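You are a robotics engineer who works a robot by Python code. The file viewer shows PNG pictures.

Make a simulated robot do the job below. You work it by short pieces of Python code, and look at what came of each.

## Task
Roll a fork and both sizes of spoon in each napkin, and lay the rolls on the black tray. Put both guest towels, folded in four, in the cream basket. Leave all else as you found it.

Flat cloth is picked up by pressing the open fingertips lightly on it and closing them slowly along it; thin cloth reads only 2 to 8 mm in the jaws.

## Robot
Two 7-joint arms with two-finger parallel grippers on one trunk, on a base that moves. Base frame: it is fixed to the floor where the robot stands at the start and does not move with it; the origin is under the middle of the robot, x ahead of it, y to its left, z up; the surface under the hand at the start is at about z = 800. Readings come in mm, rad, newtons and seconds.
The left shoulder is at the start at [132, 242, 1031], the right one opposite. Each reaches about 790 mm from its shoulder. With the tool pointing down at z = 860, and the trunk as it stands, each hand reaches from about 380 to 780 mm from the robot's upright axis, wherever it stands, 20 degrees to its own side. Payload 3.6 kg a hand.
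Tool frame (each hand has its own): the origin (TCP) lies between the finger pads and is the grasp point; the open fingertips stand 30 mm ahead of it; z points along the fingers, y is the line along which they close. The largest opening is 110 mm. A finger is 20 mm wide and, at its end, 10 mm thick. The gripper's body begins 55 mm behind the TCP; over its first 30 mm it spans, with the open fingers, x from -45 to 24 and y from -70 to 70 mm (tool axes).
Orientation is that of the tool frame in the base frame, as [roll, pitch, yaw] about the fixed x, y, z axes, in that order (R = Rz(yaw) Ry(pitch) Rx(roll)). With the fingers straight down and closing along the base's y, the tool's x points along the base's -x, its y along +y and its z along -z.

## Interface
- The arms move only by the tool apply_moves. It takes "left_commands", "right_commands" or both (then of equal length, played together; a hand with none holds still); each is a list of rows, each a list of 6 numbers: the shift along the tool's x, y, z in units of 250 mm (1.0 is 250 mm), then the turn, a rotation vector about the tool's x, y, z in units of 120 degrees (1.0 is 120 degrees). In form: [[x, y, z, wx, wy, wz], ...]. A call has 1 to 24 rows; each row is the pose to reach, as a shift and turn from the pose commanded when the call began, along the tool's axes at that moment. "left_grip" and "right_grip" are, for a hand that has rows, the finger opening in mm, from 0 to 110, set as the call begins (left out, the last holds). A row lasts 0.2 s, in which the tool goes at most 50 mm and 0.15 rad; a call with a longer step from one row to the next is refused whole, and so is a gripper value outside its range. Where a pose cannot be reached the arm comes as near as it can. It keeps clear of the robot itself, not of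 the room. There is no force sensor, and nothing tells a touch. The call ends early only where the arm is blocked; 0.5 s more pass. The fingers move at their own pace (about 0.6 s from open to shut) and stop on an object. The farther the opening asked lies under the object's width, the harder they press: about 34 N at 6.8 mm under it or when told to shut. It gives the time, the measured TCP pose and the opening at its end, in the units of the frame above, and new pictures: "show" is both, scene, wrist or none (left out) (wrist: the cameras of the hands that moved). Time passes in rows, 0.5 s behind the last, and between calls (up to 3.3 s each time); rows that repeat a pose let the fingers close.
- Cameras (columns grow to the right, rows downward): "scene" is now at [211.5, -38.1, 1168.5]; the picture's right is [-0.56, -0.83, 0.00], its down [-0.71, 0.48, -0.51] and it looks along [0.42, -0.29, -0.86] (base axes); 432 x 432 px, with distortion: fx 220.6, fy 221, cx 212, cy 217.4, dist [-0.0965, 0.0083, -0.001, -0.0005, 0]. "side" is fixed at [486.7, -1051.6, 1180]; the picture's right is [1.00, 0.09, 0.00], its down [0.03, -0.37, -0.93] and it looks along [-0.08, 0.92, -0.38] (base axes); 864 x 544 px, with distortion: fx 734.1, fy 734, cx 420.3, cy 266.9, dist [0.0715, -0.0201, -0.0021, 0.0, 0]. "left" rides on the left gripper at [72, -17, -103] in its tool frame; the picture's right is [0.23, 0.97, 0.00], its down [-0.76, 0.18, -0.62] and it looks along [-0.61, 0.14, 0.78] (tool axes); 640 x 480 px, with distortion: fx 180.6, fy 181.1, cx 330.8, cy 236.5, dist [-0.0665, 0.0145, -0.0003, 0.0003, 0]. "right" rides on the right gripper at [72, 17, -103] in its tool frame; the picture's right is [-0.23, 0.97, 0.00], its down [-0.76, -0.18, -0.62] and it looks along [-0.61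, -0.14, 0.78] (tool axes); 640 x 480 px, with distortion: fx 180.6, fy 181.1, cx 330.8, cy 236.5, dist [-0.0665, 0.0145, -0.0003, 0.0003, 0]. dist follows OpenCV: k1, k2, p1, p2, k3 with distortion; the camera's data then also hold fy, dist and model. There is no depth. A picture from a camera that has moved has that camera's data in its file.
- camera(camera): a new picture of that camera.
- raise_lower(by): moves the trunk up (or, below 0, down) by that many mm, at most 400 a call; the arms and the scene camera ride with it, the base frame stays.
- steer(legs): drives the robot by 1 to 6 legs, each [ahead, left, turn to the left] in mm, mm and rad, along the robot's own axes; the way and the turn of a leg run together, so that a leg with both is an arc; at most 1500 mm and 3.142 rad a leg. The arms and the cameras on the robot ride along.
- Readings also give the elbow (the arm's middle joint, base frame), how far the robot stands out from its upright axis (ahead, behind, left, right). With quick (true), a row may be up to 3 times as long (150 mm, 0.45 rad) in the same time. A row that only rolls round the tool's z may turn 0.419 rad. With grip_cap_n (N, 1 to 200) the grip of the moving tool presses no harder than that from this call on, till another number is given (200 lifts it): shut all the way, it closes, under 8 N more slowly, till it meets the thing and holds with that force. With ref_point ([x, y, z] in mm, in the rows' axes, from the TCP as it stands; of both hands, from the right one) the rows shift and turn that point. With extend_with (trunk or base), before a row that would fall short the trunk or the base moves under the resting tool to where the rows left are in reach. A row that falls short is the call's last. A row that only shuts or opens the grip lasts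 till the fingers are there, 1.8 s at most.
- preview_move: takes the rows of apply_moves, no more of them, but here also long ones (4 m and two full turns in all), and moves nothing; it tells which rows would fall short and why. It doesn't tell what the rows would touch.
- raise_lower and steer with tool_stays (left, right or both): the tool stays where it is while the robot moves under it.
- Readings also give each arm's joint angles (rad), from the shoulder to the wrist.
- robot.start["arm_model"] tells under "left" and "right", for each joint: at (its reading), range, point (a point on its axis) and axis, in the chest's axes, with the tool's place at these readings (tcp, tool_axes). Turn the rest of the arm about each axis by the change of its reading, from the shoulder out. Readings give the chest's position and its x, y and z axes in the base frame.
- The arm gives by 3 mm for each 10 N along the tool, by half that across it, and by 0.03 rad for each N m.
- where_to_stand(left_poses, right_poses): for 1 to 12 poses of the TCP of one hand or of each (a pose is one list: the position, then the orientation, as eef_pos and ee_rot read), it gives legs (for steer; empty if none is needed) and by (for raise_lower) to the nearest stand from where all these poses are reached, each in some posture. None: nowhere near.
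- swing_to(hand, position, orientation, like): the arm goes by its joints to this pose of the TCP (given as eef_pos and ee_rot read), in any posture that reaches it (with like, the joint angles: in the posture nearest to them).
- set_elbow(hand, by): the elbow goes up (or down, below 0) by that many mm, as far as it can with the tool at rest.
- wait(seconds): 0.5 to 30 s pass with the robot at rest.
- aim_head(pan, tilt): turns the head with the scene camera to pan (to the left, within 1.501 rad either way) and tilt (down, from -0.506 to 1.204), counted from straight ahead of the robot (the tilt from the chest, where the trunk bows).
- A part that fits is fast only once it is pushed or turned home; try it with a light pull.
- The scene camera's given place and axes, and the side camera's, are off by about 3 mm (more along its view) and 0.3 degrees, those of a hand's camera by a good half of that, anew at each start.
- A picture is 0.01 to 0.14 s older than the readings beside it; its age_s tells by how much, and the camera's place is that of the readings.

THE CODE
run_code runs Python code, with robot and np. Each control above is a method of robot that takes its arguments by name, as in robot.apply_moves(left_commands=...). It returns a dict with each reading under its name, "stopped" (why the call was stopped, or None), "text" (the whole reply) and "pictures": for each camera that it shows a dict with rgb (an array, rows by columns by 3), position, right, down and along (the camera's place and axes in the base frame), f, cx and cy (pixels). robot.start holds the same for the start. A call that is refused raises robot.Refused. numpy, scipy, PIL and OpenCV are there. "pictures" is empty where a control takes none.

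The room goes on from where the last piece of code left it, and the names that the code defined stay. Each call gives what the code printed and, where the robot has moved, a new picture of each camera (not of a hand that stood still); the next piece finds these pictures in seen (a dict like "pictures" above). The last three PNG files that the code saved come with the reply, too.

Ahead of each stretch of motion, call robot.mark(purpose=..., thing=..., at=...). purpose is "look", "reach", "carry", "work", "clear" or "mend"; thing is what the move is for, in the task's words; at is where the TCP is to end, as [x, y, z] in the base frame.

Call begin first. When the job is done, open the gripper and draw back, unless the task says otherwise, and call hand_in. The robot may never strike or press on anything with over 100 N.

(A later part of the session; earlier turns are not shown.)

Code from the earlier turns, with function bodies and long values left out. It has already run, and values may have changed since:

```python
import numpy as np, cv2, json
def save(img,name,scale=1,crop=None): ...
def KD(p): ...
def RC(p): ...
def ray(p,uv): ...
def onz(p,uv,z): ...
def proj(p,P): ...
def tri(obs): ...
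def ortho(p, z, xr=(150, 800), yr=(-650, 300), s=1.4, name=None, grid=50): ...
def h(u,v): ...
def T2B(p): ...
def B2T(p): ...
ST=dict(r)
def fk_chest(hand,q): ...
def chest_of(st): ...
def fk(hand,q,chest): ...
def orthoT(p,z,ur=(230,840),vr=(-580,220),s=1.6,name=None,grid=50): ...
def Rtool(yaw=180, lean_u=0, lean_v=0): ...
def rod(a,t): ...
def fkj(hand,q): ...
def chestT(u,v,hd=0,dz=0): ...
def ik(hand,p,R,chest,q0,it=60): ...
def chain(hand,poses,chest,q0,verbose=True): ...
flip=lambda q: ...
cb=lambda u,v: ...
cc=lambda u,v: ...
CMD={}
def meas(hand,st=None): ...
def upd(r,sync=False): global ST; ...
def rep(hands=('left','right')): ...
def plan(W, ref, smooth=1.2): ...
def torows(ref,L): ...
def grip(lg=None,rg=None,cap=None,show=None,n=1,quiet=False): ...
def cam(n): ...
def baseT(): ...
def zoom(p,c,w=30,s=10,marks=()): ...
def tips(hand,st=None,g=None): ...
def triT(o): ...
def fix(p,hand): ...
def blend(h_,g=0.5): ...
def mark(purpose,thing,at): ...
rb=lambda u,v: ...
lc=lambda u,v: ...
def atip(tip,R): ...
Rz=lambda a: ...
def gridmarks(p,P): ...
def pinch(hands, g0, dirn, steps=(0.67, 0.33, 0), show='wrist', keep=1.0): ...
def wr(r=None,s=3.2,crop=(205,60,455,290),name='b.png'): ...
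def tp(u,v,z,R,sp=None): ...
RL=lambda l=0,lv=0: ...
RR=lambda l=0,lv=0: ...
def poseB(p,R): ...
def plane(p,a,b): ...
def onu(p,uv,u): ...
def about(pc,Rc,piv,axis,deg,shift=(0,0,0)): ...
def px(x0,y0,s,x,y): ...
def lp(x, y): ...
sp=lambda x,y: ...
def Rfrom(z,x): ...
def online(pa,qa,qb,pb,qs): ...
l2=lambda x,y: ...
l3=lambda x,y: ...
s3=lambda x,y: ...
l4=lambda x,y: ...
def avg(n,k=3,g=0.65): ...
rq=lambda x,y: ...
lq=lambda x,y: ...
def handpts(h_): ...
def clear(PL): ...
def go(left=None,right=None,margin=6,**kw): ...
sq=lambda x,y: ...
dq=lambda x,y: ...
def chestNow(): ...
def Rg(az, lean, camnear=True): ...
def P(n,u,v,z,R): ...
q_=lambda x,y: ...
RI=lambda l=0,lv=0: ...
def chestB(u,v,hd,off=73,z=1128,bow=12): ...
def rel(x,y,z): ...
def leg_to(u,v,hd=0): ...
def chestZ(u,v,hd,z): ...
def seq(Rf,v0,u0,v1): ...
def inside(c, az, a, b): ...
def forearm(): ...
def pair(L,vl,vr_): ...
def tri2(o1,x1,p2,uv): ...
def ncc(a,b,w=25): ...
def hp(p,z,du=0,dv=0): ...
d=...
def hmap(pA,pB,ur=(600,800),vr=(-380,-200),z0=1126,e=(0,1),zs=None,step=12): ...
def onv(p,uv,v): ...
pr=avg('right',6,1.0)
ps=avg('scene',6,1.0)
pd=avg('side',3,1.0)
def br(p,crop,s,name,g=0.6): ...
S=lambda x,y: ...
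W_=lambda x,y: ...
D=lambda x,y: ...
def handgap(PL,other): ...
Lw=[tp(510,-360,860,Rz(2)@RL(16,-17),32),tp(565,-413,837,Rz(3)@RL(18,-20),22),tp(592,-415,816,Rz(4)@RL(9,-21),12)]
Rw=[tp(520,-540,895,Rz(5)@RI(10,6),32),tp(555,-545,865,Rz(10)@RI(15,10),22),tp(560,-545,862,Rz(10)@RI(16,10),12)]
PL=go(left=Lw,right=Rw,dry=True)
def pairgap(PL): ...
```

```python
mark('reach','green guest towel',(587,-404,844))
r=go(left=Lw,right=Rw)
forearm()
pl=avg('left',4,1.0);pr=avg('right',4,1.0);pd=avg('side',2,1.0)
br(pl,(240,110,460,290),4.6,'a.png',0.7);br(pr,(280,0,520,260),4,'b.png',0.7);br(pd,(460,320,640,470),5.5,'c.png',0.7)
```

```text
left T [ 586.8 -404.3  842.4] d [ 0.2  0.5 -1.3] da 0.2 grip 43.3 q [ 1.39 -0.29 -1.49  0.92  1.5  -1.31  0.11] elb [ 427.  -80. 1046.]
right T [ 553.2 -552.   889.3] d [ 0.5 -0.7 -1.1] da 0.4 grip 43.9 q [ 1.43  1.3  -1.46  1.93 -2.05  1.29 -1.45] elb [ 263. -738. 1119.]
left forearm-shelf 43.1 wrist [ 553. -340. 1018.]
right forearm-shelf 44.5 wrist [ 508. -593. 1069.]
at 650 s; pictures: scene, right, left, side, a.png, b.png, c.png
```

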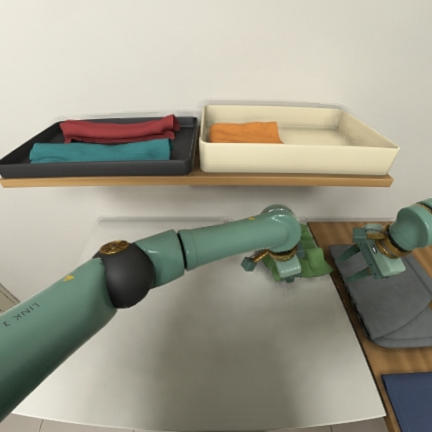

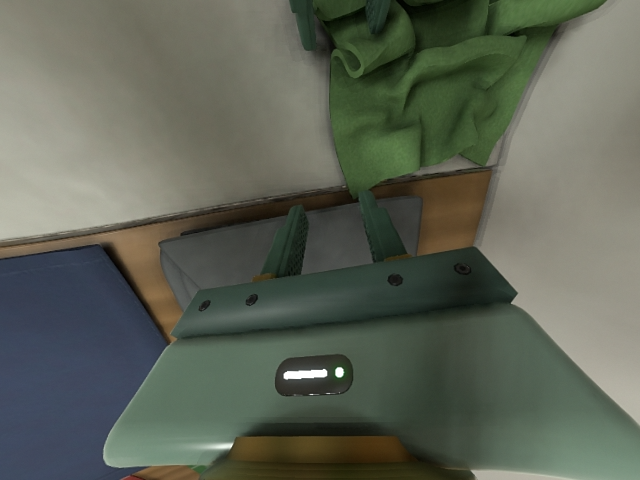

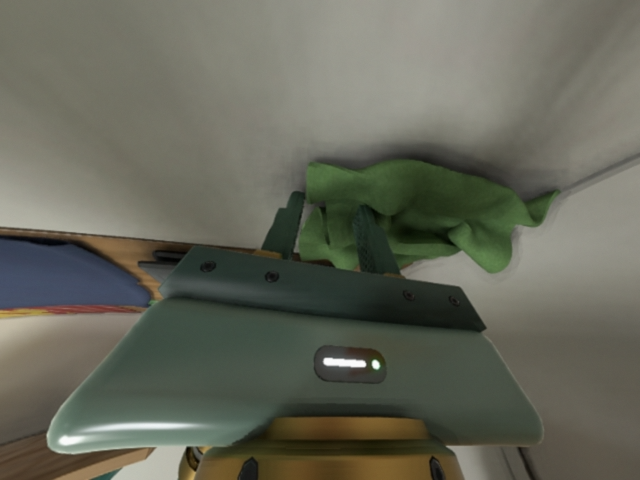

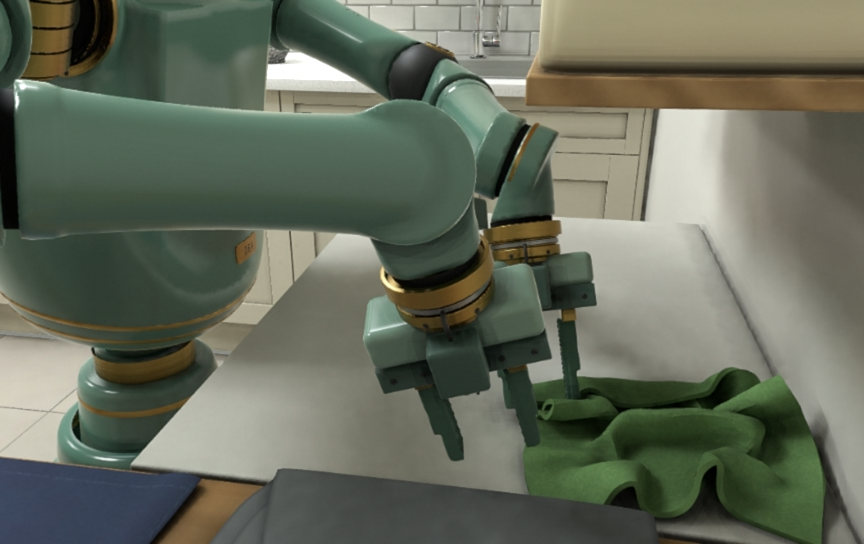

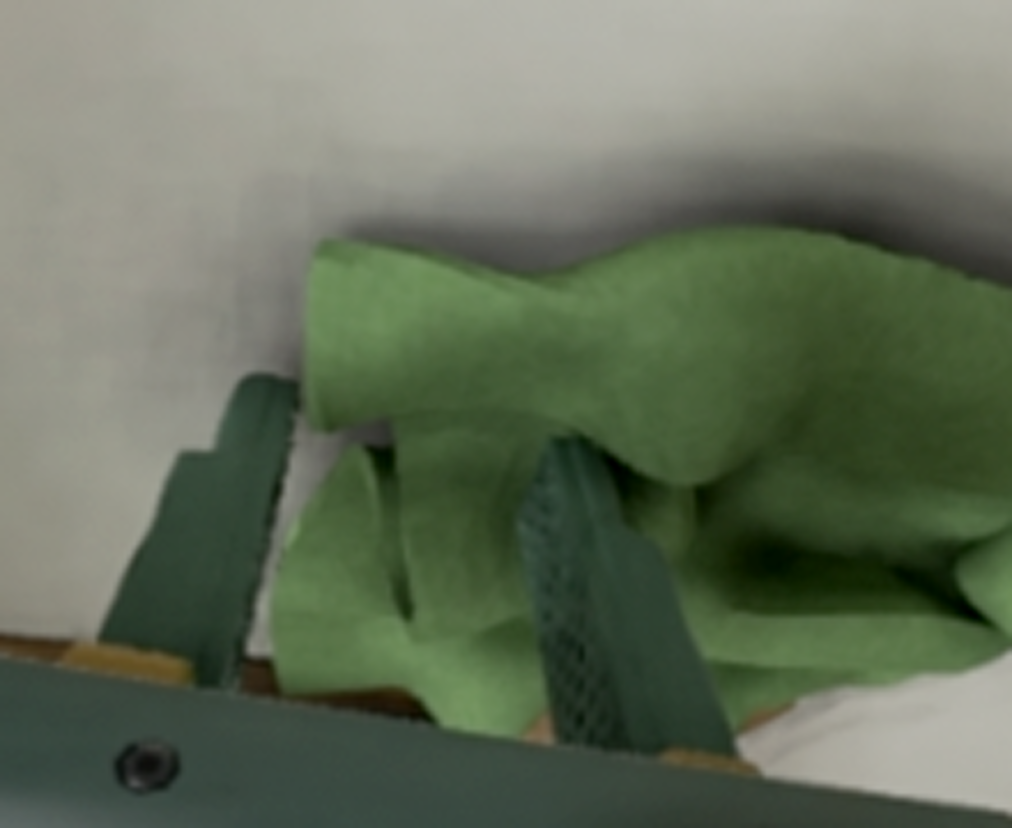

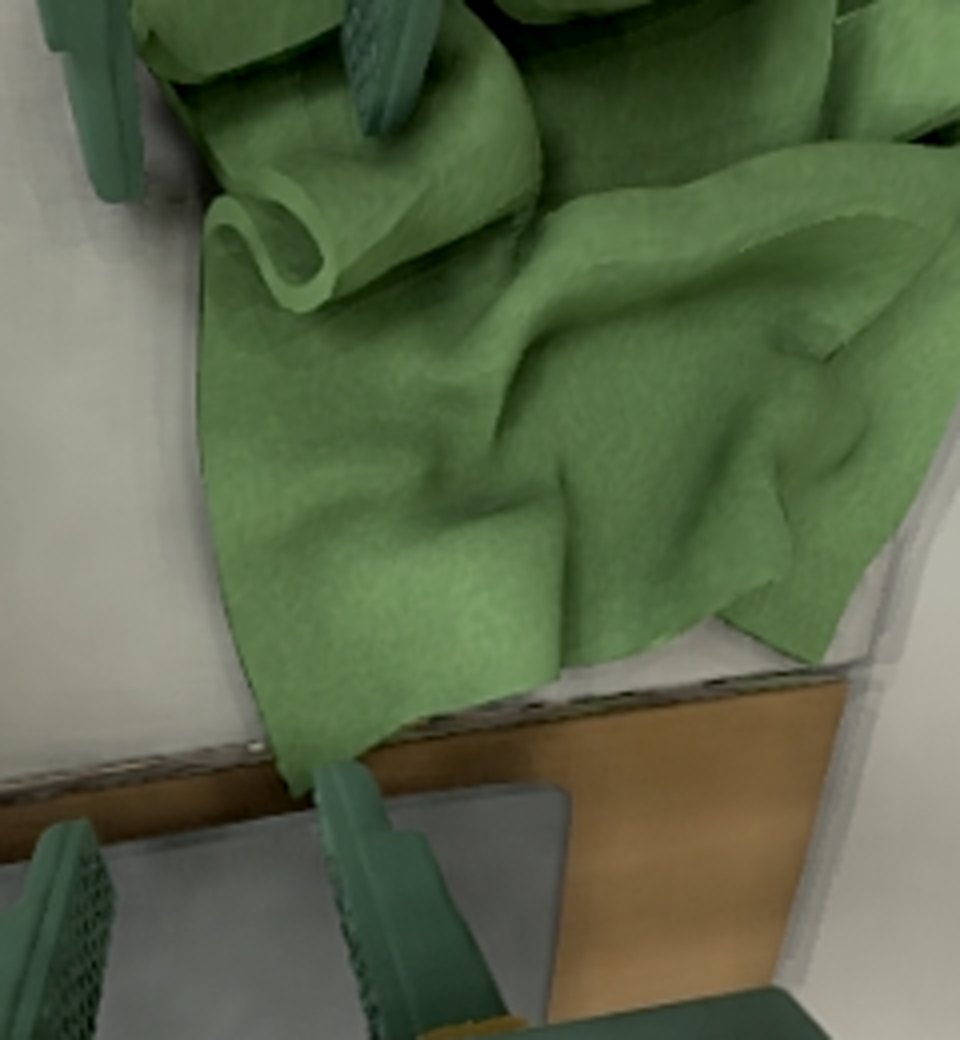

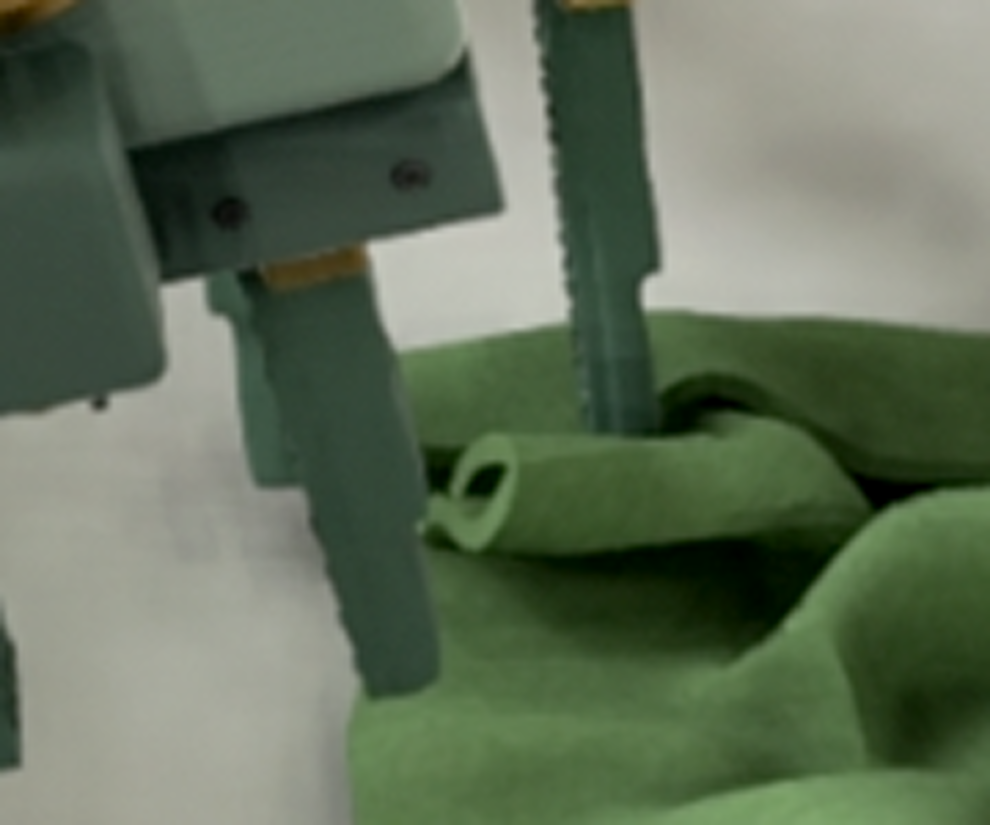

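```python
Lw=[tp(597,-412,815,Rz(4)@RL(9,-21),2.5),tp(597,-388,811,Rz(10)@RL(6,-15),8),tp(590,-362,808,Rz(20)@RL(2,-8),8)]
PL=go(left=Lw,dry=True)
mark('work','green guest towel',(589,-358,838))
r=go(left=Lw,lg=26,smooth=0.8)
forearm()
pl=avg('left',4,1.0);pr=avg('right',4,1.0);pd=avg('side',2,1.0)
br(pl,(240,110,460,290),4.6,'a.png',0.7);br(pd,(460,320,640,470),5.5,'c.png',0.7)
im=orthoT(pl,806,(520,700),(-450,-290),5,None,grid=10);save(np.clip((im/255.)**0.7*300-25,0,255).astype(np.uint8),'o.png')
```

```text
clearance {'left': (22.3, 'wrist', 'shelf', 8)}
9 rows; every row is in reach
left T [ 589.8 -357.8  835.9] d [ 2.2  0.6 -1.8] da 0.2 grip 25.6 q [ 1.42 -0.32 -1.49  0.81  1.67 -1.6   0.39] elb [ 425.  -89. 1058.]
left forearm-shelf 30.8 wrist [ 574. -335. 1024.]
right forearm-shelf 44.5 wrist [ 508. -593. 1069.]
at 653 s; pictures: scene, left, side, a.png, c.png, o.png
```

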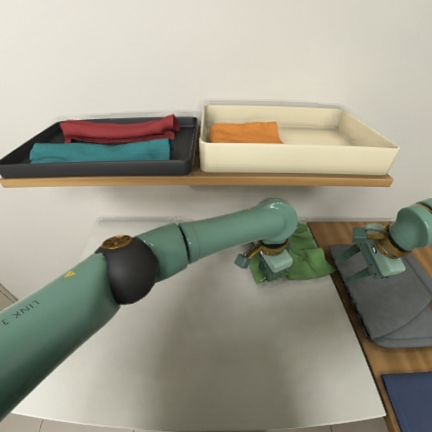

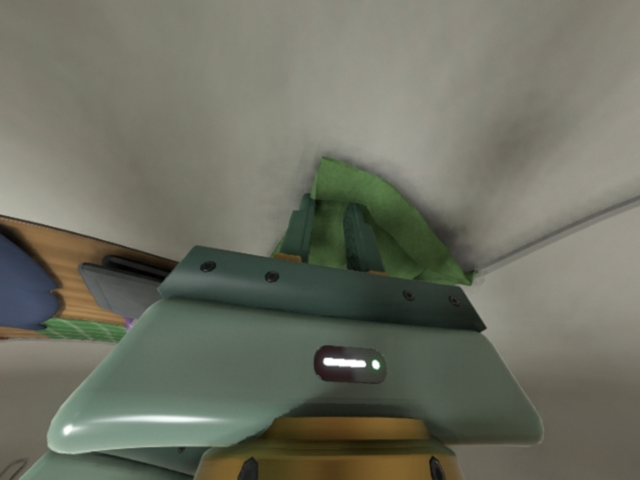

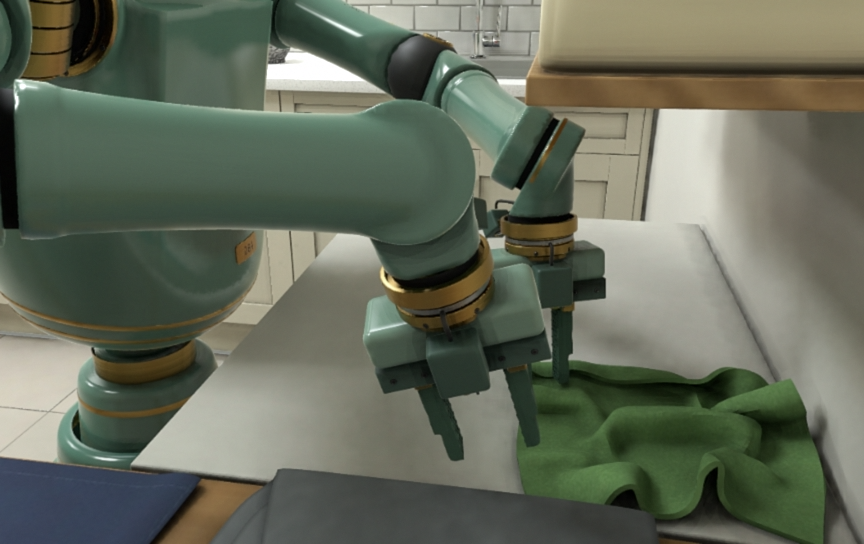

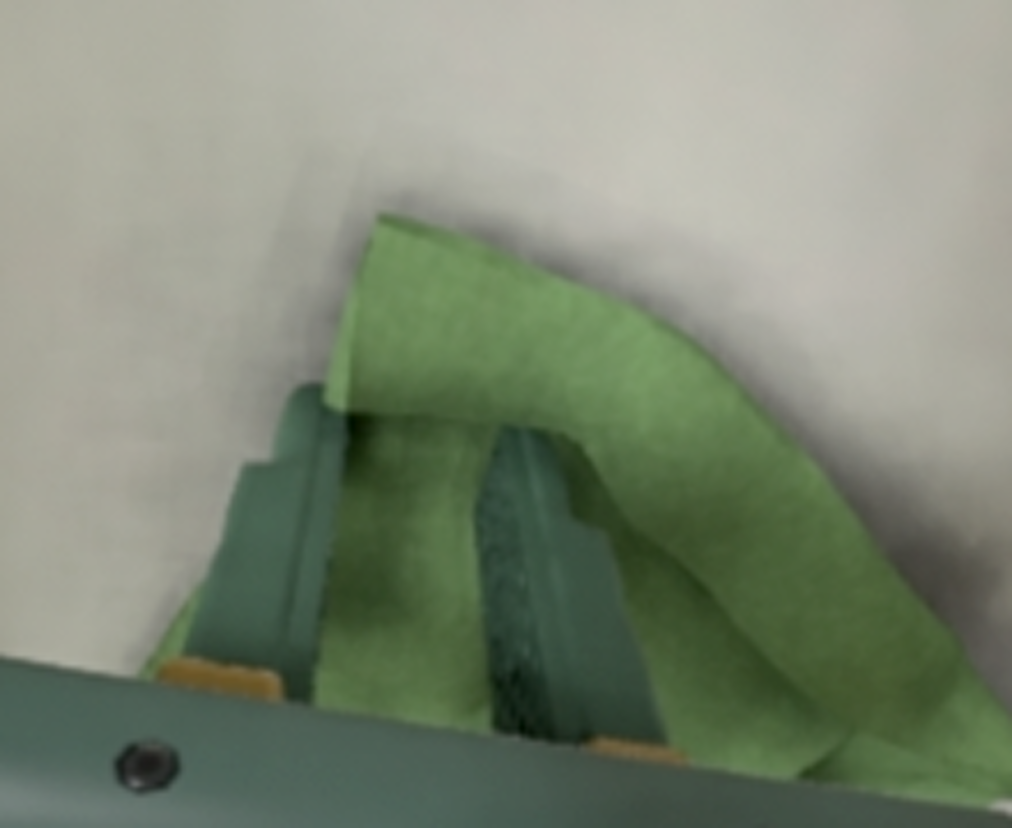

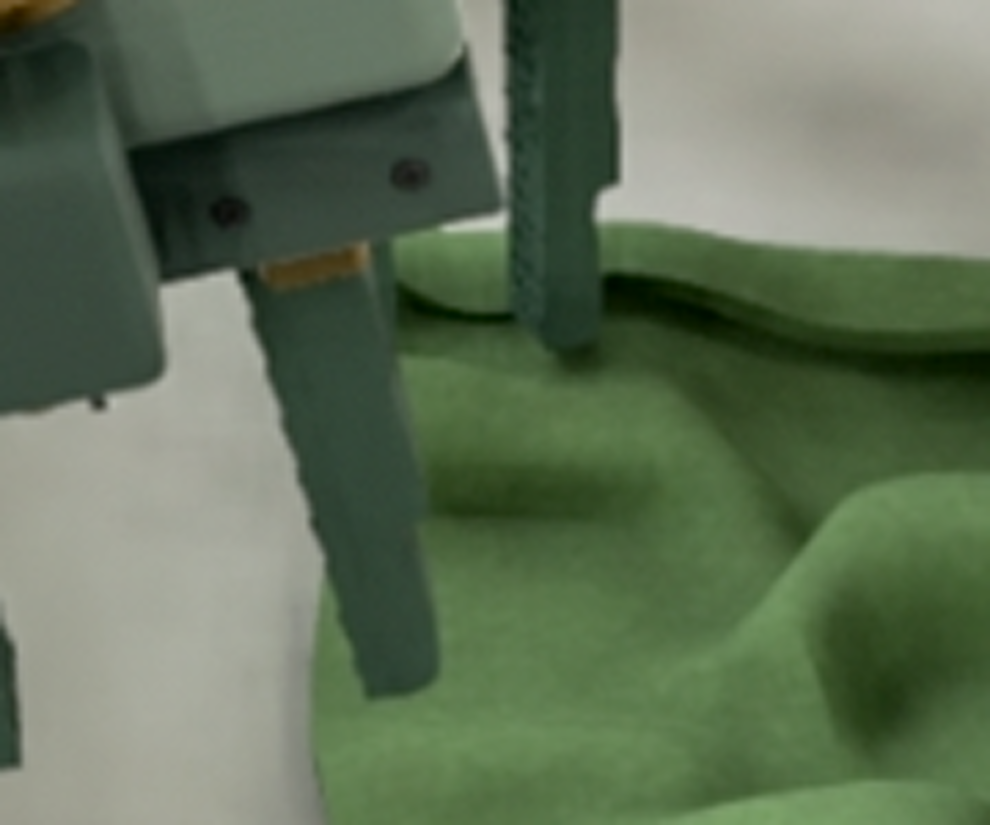

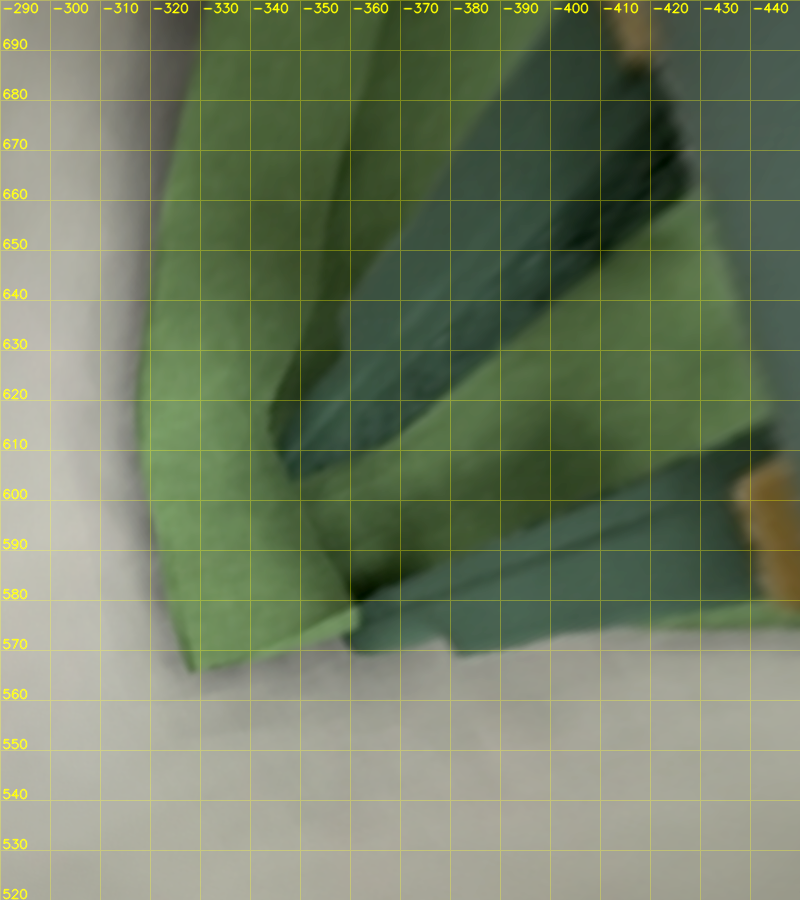

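```python
im=orthoT(pr,803,(550,700),(-590,-440),6,None,grid=10);save(np.clip((im/255.)**0.7*300-25,0,255).astype(np.uint8),'o.png')
br(pr,(280,0,520,260),4,'b.png',0.7)
```

```text
at 653 s; pictures: o.png, b.png
```

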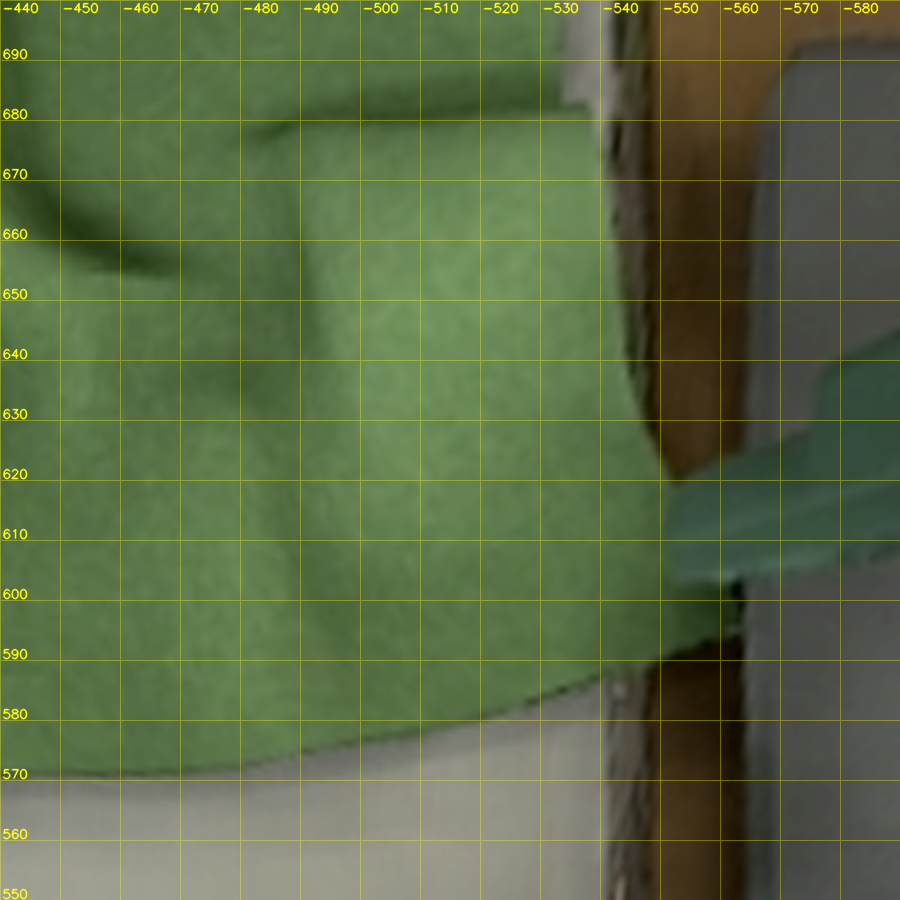

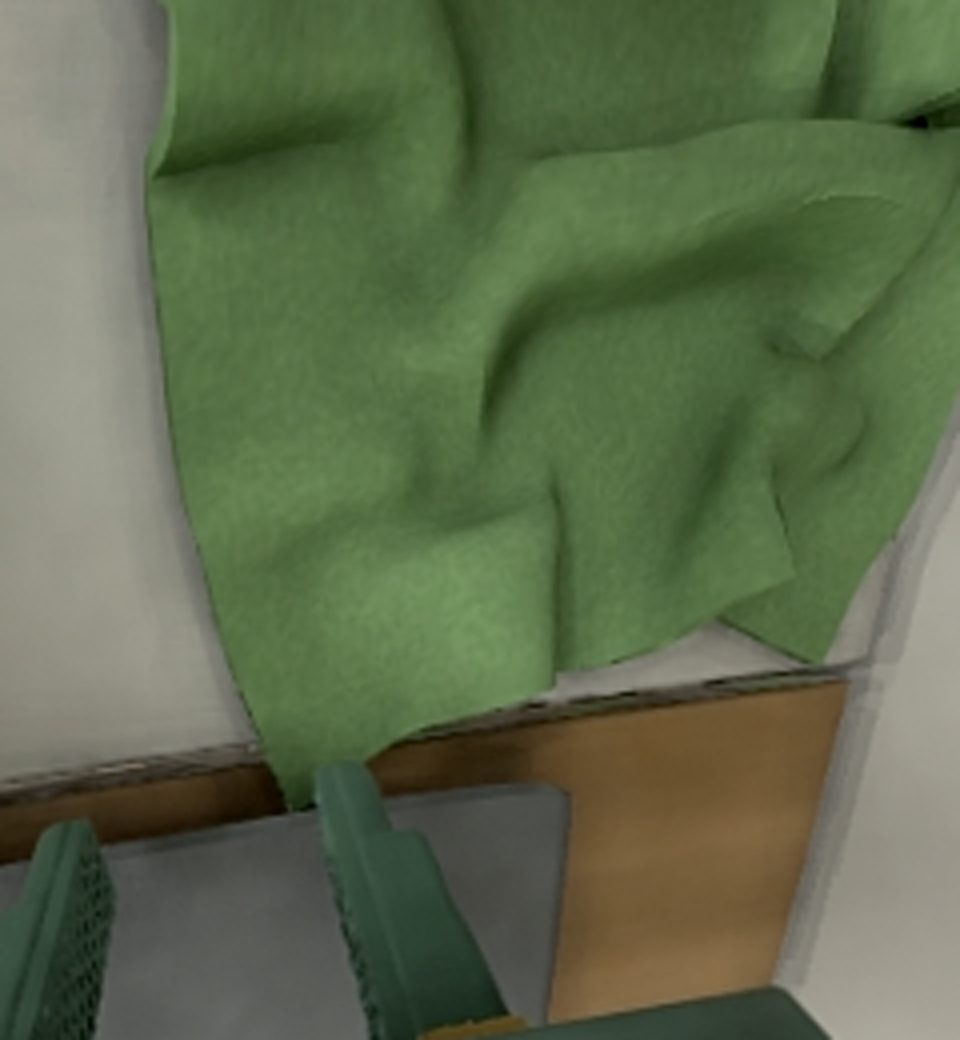

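```python
Rr=Rz(19)@RI(1,3)
Rw=[tp(600,-529,836,Rz(16)@RI(10,7),18),tp(616,-526,815,Rz(19)@RI(2,3),12),tp(616,-526,801.5,Rr,7)]
PL=go(right=Rw,dry=True);print(handgap(PL,'left'))
mark('reach','green guest towel',(616,-527,832))
r=go(right=Rw,rg=48,smooth=0.8,margin=10)
forearm()
pr=avg('right',3,1.0);br(pr,(240,90,460,280),4.6,'a.png',0.7)
d=-np.array([np.cos(np.radians(19)),np.sin(np.radians(19)),0])
r=pinch(['right'],48,d,keep=0.6)
pr=avg('right',3,1.0);br(pr,(240,90,460,280),4.6,'b.png',0.7)
pd=avg('side',2,1.0);br(pd,(460,340,700,530),4.2,'c.png',0.7)
```

```text
clearance {'right': (2.8, 'wrist', 'shelf', 3)}
9 rows; every row is in reach
47.3
clearance {'right': (2.9, 'wrist', 'shelf', 3)}
Traceback (most recent call last):
  File "code263", line 5, in <module>
    r=go(right=Rw,rg=48,smooth=0.8,margin=10)
  File "code126", line 27, in go
    if bad and not kw.get('dry'): raise RuntimeError('too near the furniture, nothing moved')
                                  ^^^^^^^^^^^^^^^^^^^^^^^^^^^^^^^^^^^^^^^^^^^^^^^^^^^^^^^^^^^
RuntimeError: too near the furniture, nothing moved
at 653 s; pictures: scene, side
```

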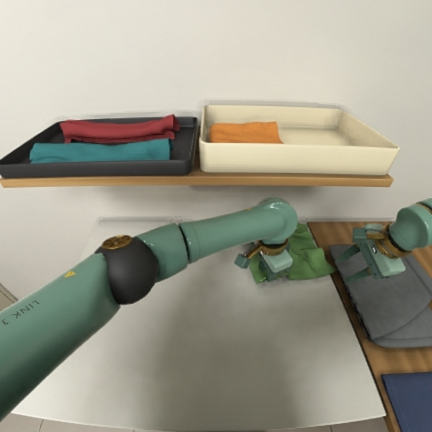

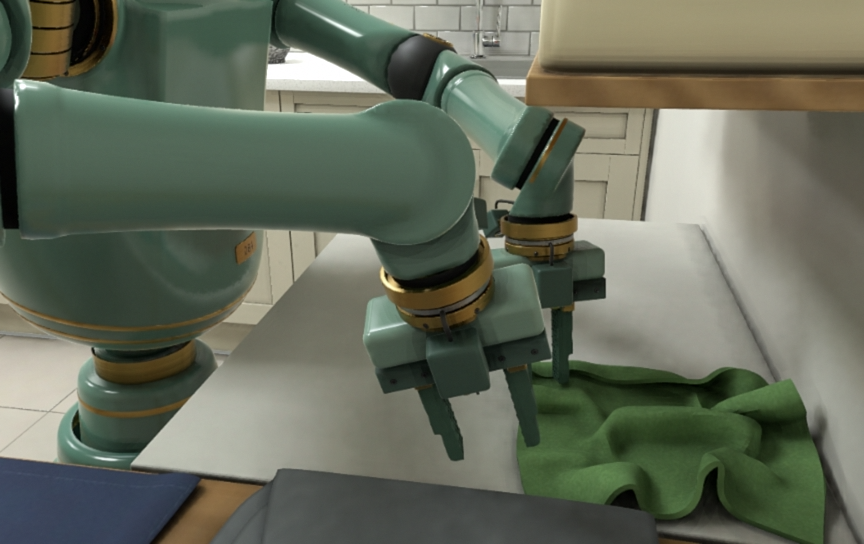

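```python
Rw=[tp(600,-529,831,Rz(16)@RI(18,8),18),tp(615,-526,816,Rz(19)@RI(12,5),12),tp(616,-526,808,Rz(19)@RI(2,3),10),tp(616,-526,801.5,Rr,6)]
PL=go(right=Rw,dry=True);print(handgap(PL,'left'))
r=go(right=Rw,rg=48,smooth=0.8,margin=10)
forearm()
pr=avg('right',3,1.0);br(pr,(240,90,460,280),4.6,'a.png',0.7)
d=-np.array([np.cos(np.radians(19)),np.sin(np.radians(19)),0])
r=pinch(['right'],48,d,keep=0.6)
pr=avg('right',3,1.0);br(pr,(240,90,460,280),4.6,'b.png',0.7)
pd=avg('side',2,1.0);br(pd,(460,340,700,530),4.2,'c.png',0.7)
```

```text
clearance {'right': (19.0, 'wrist', 'shelf', 4)}
9 rows; every row is in reach
47.3
right T [ 617.1 -529.   834.3] d [ 1.  -1.3  2.8] da 0.1 grip 47.8 q [ 1.51  0.89 -1.61  1.46 -2.1   1.54 -1.78] elb [ 369. -672. 1098.]
left forearm-shelf 30.5 wrist [ 574. -335. 1024.]
right forearm-shelf 23.4 wrist [ 617. -540. 1024.]
right T [ 603.6 -532.6  834.7] d [ 0.  -0.7  3.2] da 0.5 grip 4.4 q [ 1.51  0.93 -1.62  1.52 -2.12  1.53 -1.74] elb [ 358. -680. 1098.]
at 658 s; pictures: scene, right, side, a.png, b.png, c.png
```

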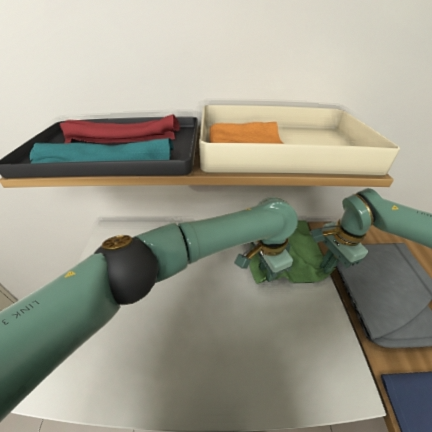

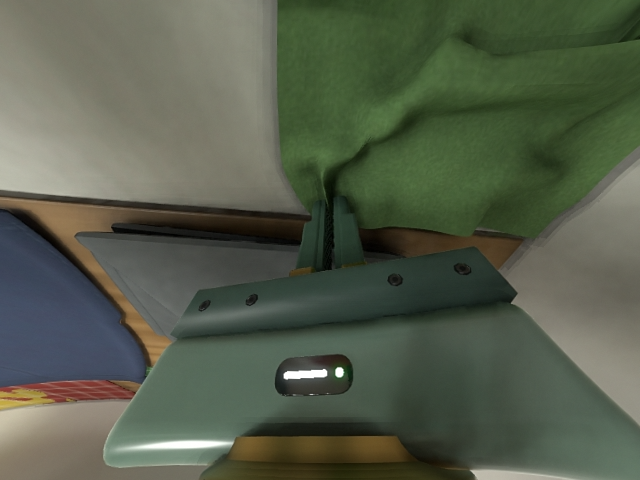

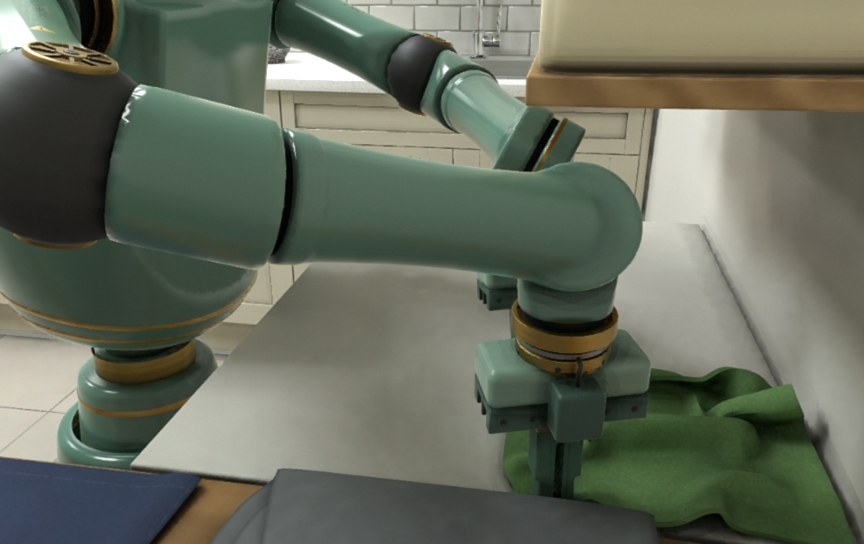

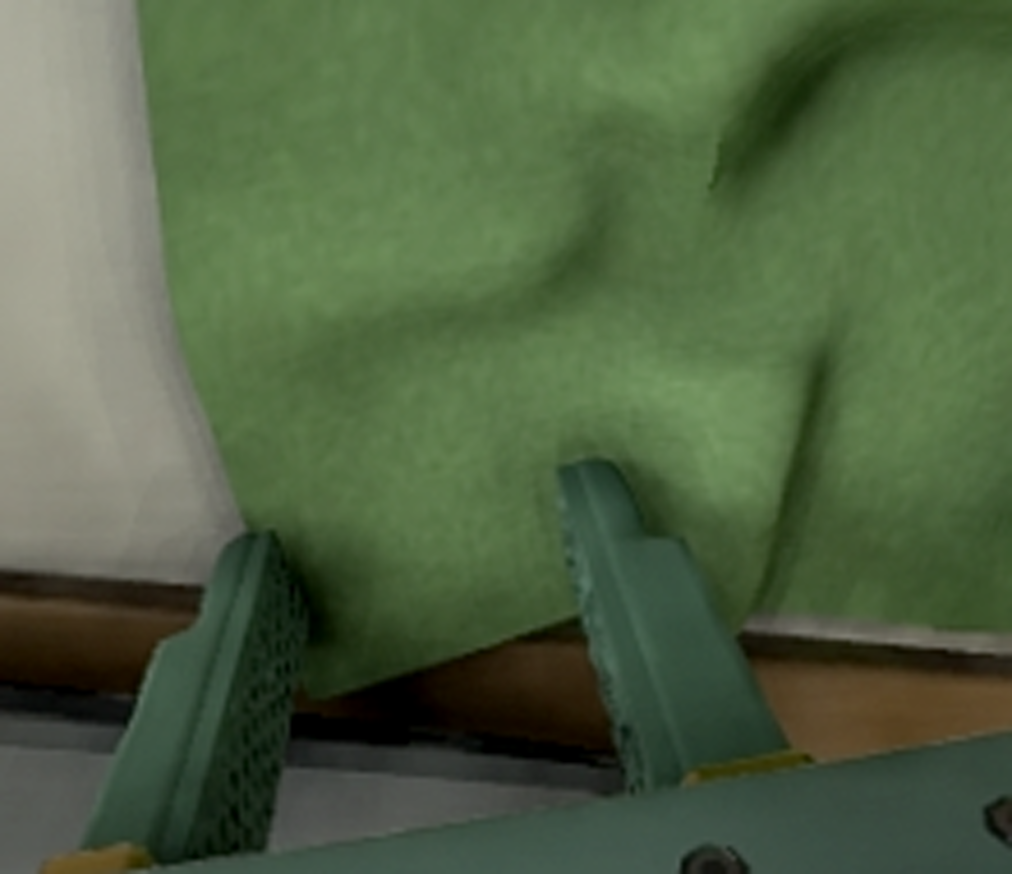

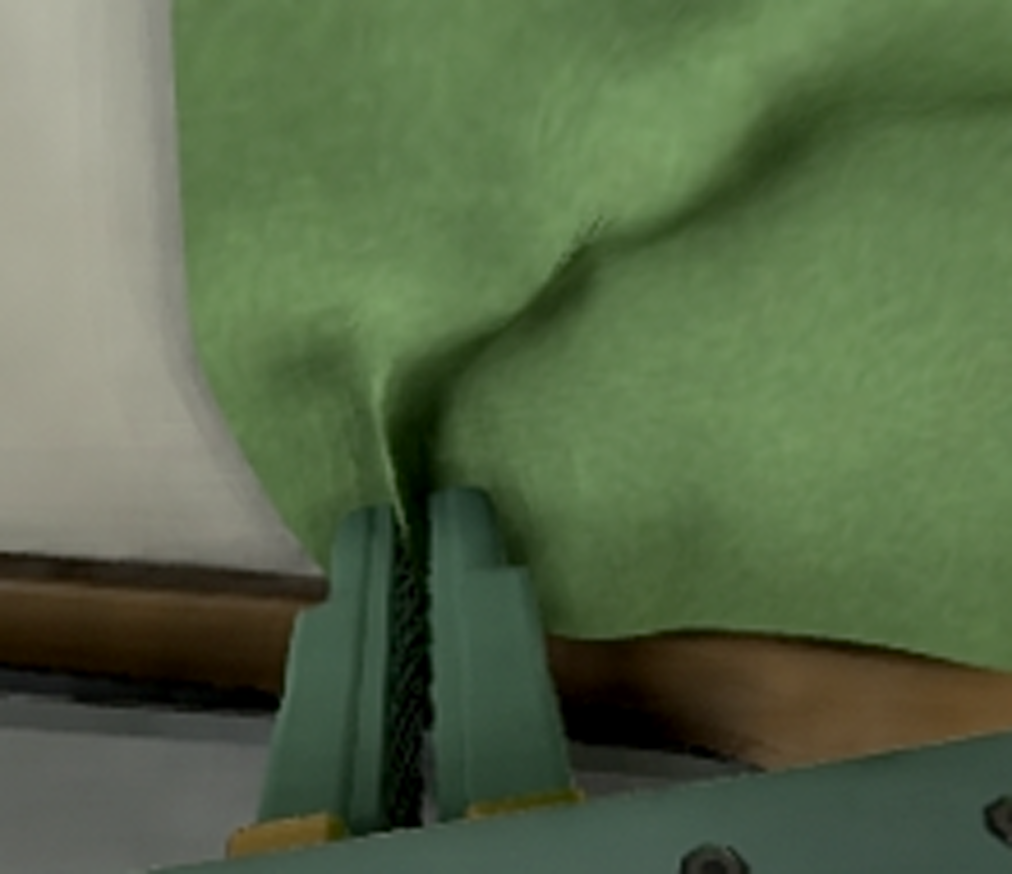

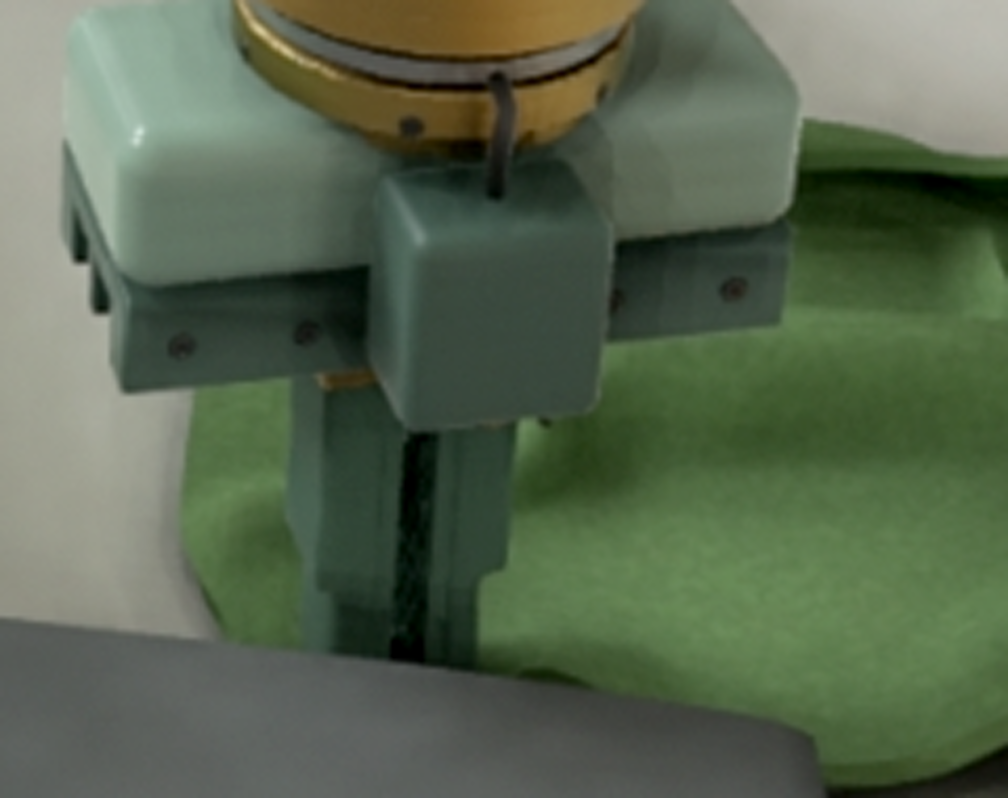

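```python
Lw=[tp(591,-346,808.5,Rz(16)@RL(2,-5),7),tp(592,-332,812,Rz(12)@RL(1,-2),6),tp(593,-318,814,Rz(8)@RL(1,-1),6),tp(594,-302,809,Rz(4)@RL(1,-2),6)]
PL=go(left=Lw,dry=True)
mark('work','green guest towel',(594,-301,839))
r=go(left=Lw,smooth=0.8)
pl=avg('left',4,1.0)
br(pl,(240,110,460,290),4.6,'a.png',0.7)
im=orthoT(pl,806,(520,700),(-390,-230),5,None,grid=10);save(np.clip((im/255.)**0.7*300-25,0,255).astype(np.uint8),'o.png')
ps=avg('scene',3,1.0);br(ps,(220,200,360,300),7,'b.png',0.8)
```

```text
clearance {'left': (14.5, 'wrist', 'shelf', 6)}
11 rows; every row is in reach
left T [ 594.9 -300.2  839.4] d [1.5 0.7 0.4] da 0.4 grip 25.6 q [ 1.43 -0.18 -1.47  0.96  1.76 -1.77  0.18] elb [ 440.  -47. 1055.]
at 660 s; pictures: scene, left, side, a.png, o.png, b.png
```

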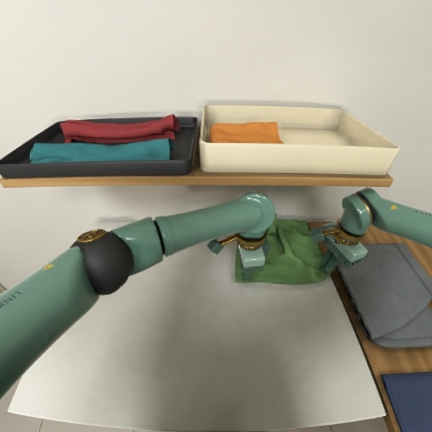

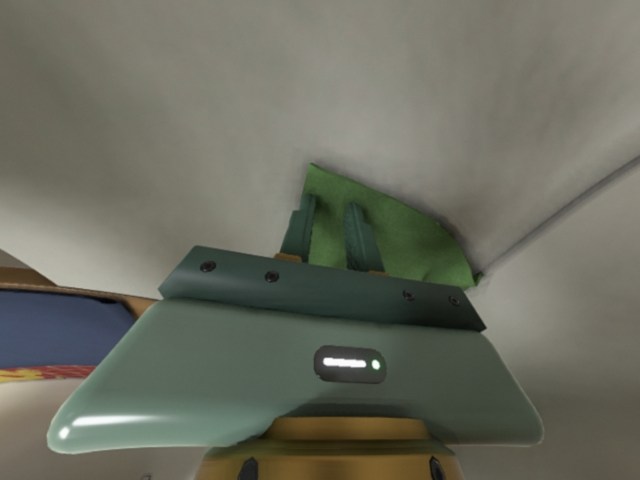

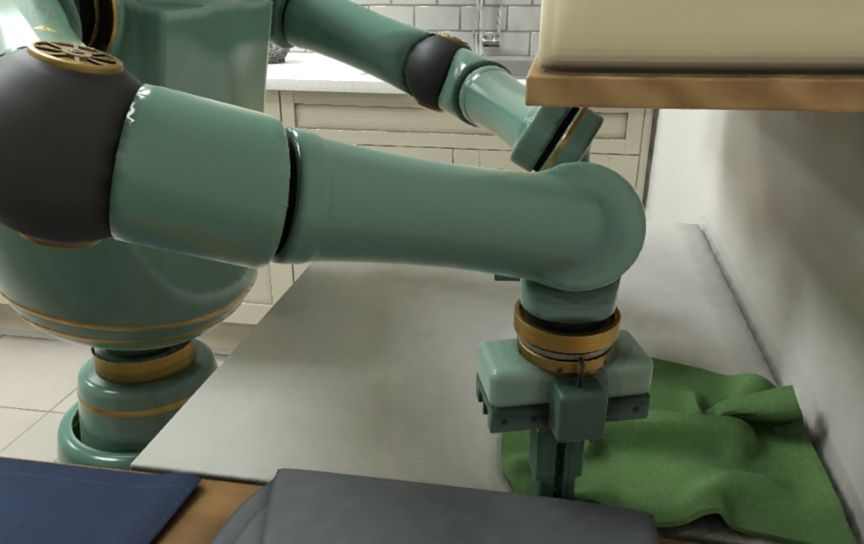

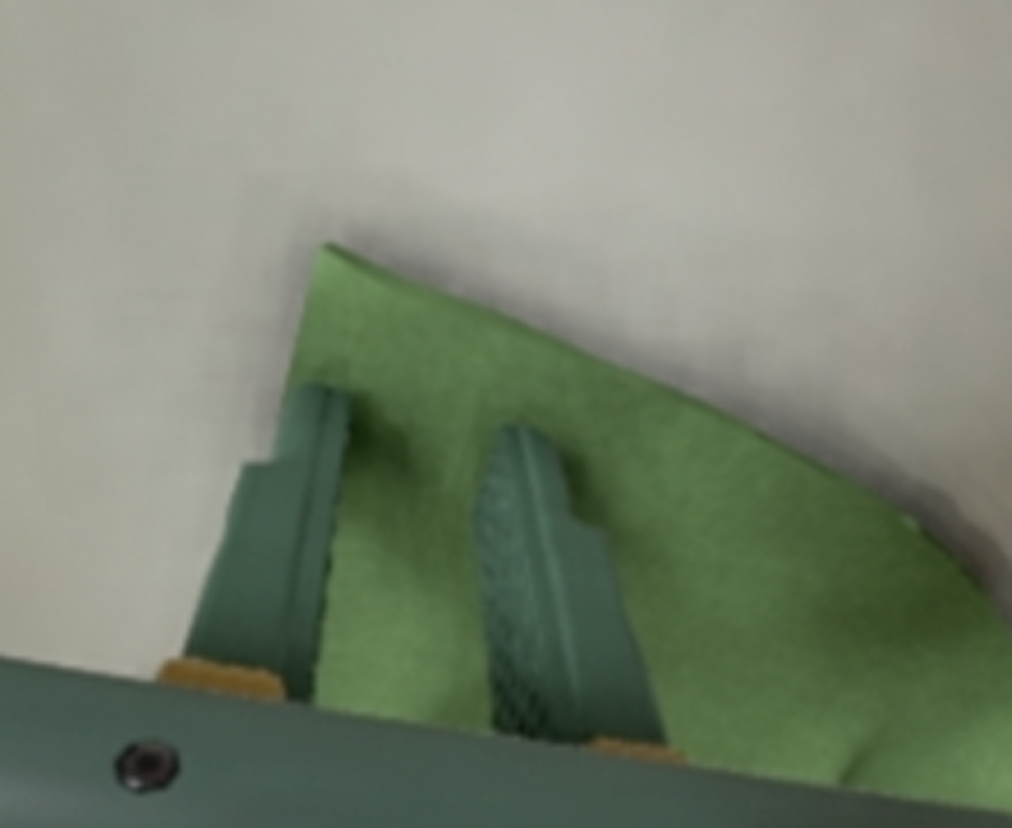

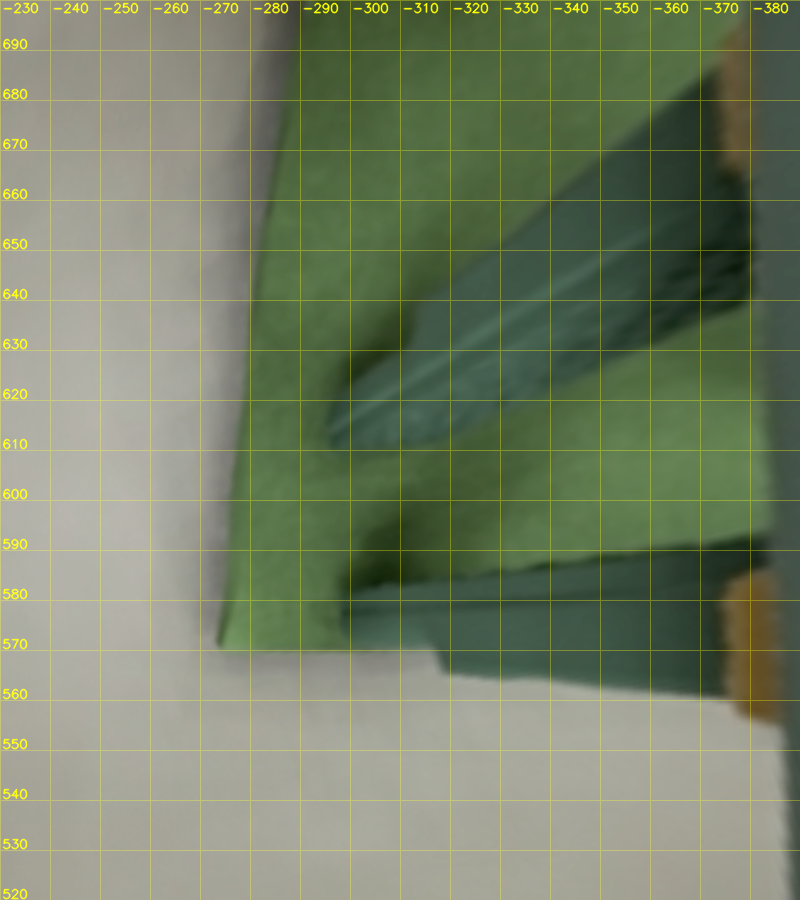

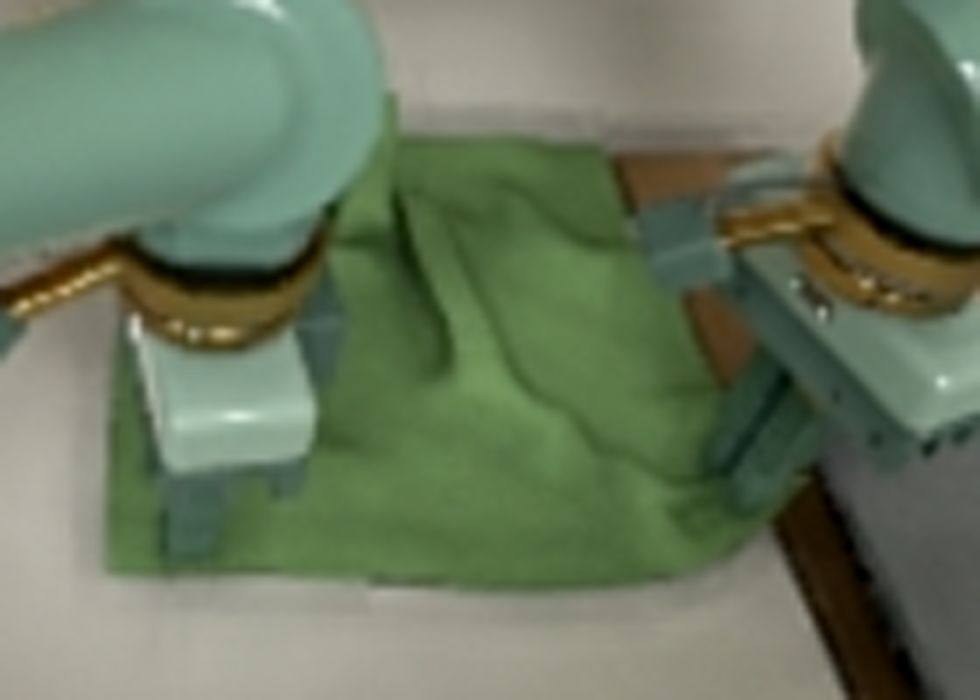

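```python
Rl=Rz(-2)@RL(1,-2)
mark('reach','green guest towel',(590,-304,832))
r=go(left=[tp(599,-304,809,Rl,2.5),tp(599,-304,801,Rl,5)],lg=48,smooth=0.6)
pl=avg('left',3,1.0);br(pl,(240,110,460,290),4.6,'a.png',0.7)
r=pinch(['left'],48,(-1,0,0),keep=0.6)
pl=avg('left',3,1.0);br(pl,(240,110,460,290),4.6,'b.png',0.7)
print([np.array([B2T(x) for x in tips(h_)]).mean(0).round(1) for h_ in('left','right')])
```

```text
left T [ 597.3 -304.3  834.3] d [-1.2 -1.4  3.3] da 0.1 grip 47.4 q [ 1.41 -0.21 -1.45  0.88  1.74 -1.76  0.02] elb [ 437.  -58. 1052.]
left T [ 584.1 -304.4  833.8] d [-1.2 -1.5  2.8] da 0.4 grip 4.3 q [ 1.42 -0.18 -1.5   0.98  1.76 -1.75  0.09] elb [ 439.  -47. 1056.]
[array([ 584.8, -305.6,  803.8]), array([ 604. , -531. ,  804.7])]
at 664 s; pictures: scene, left, side, a.png, b.png
```

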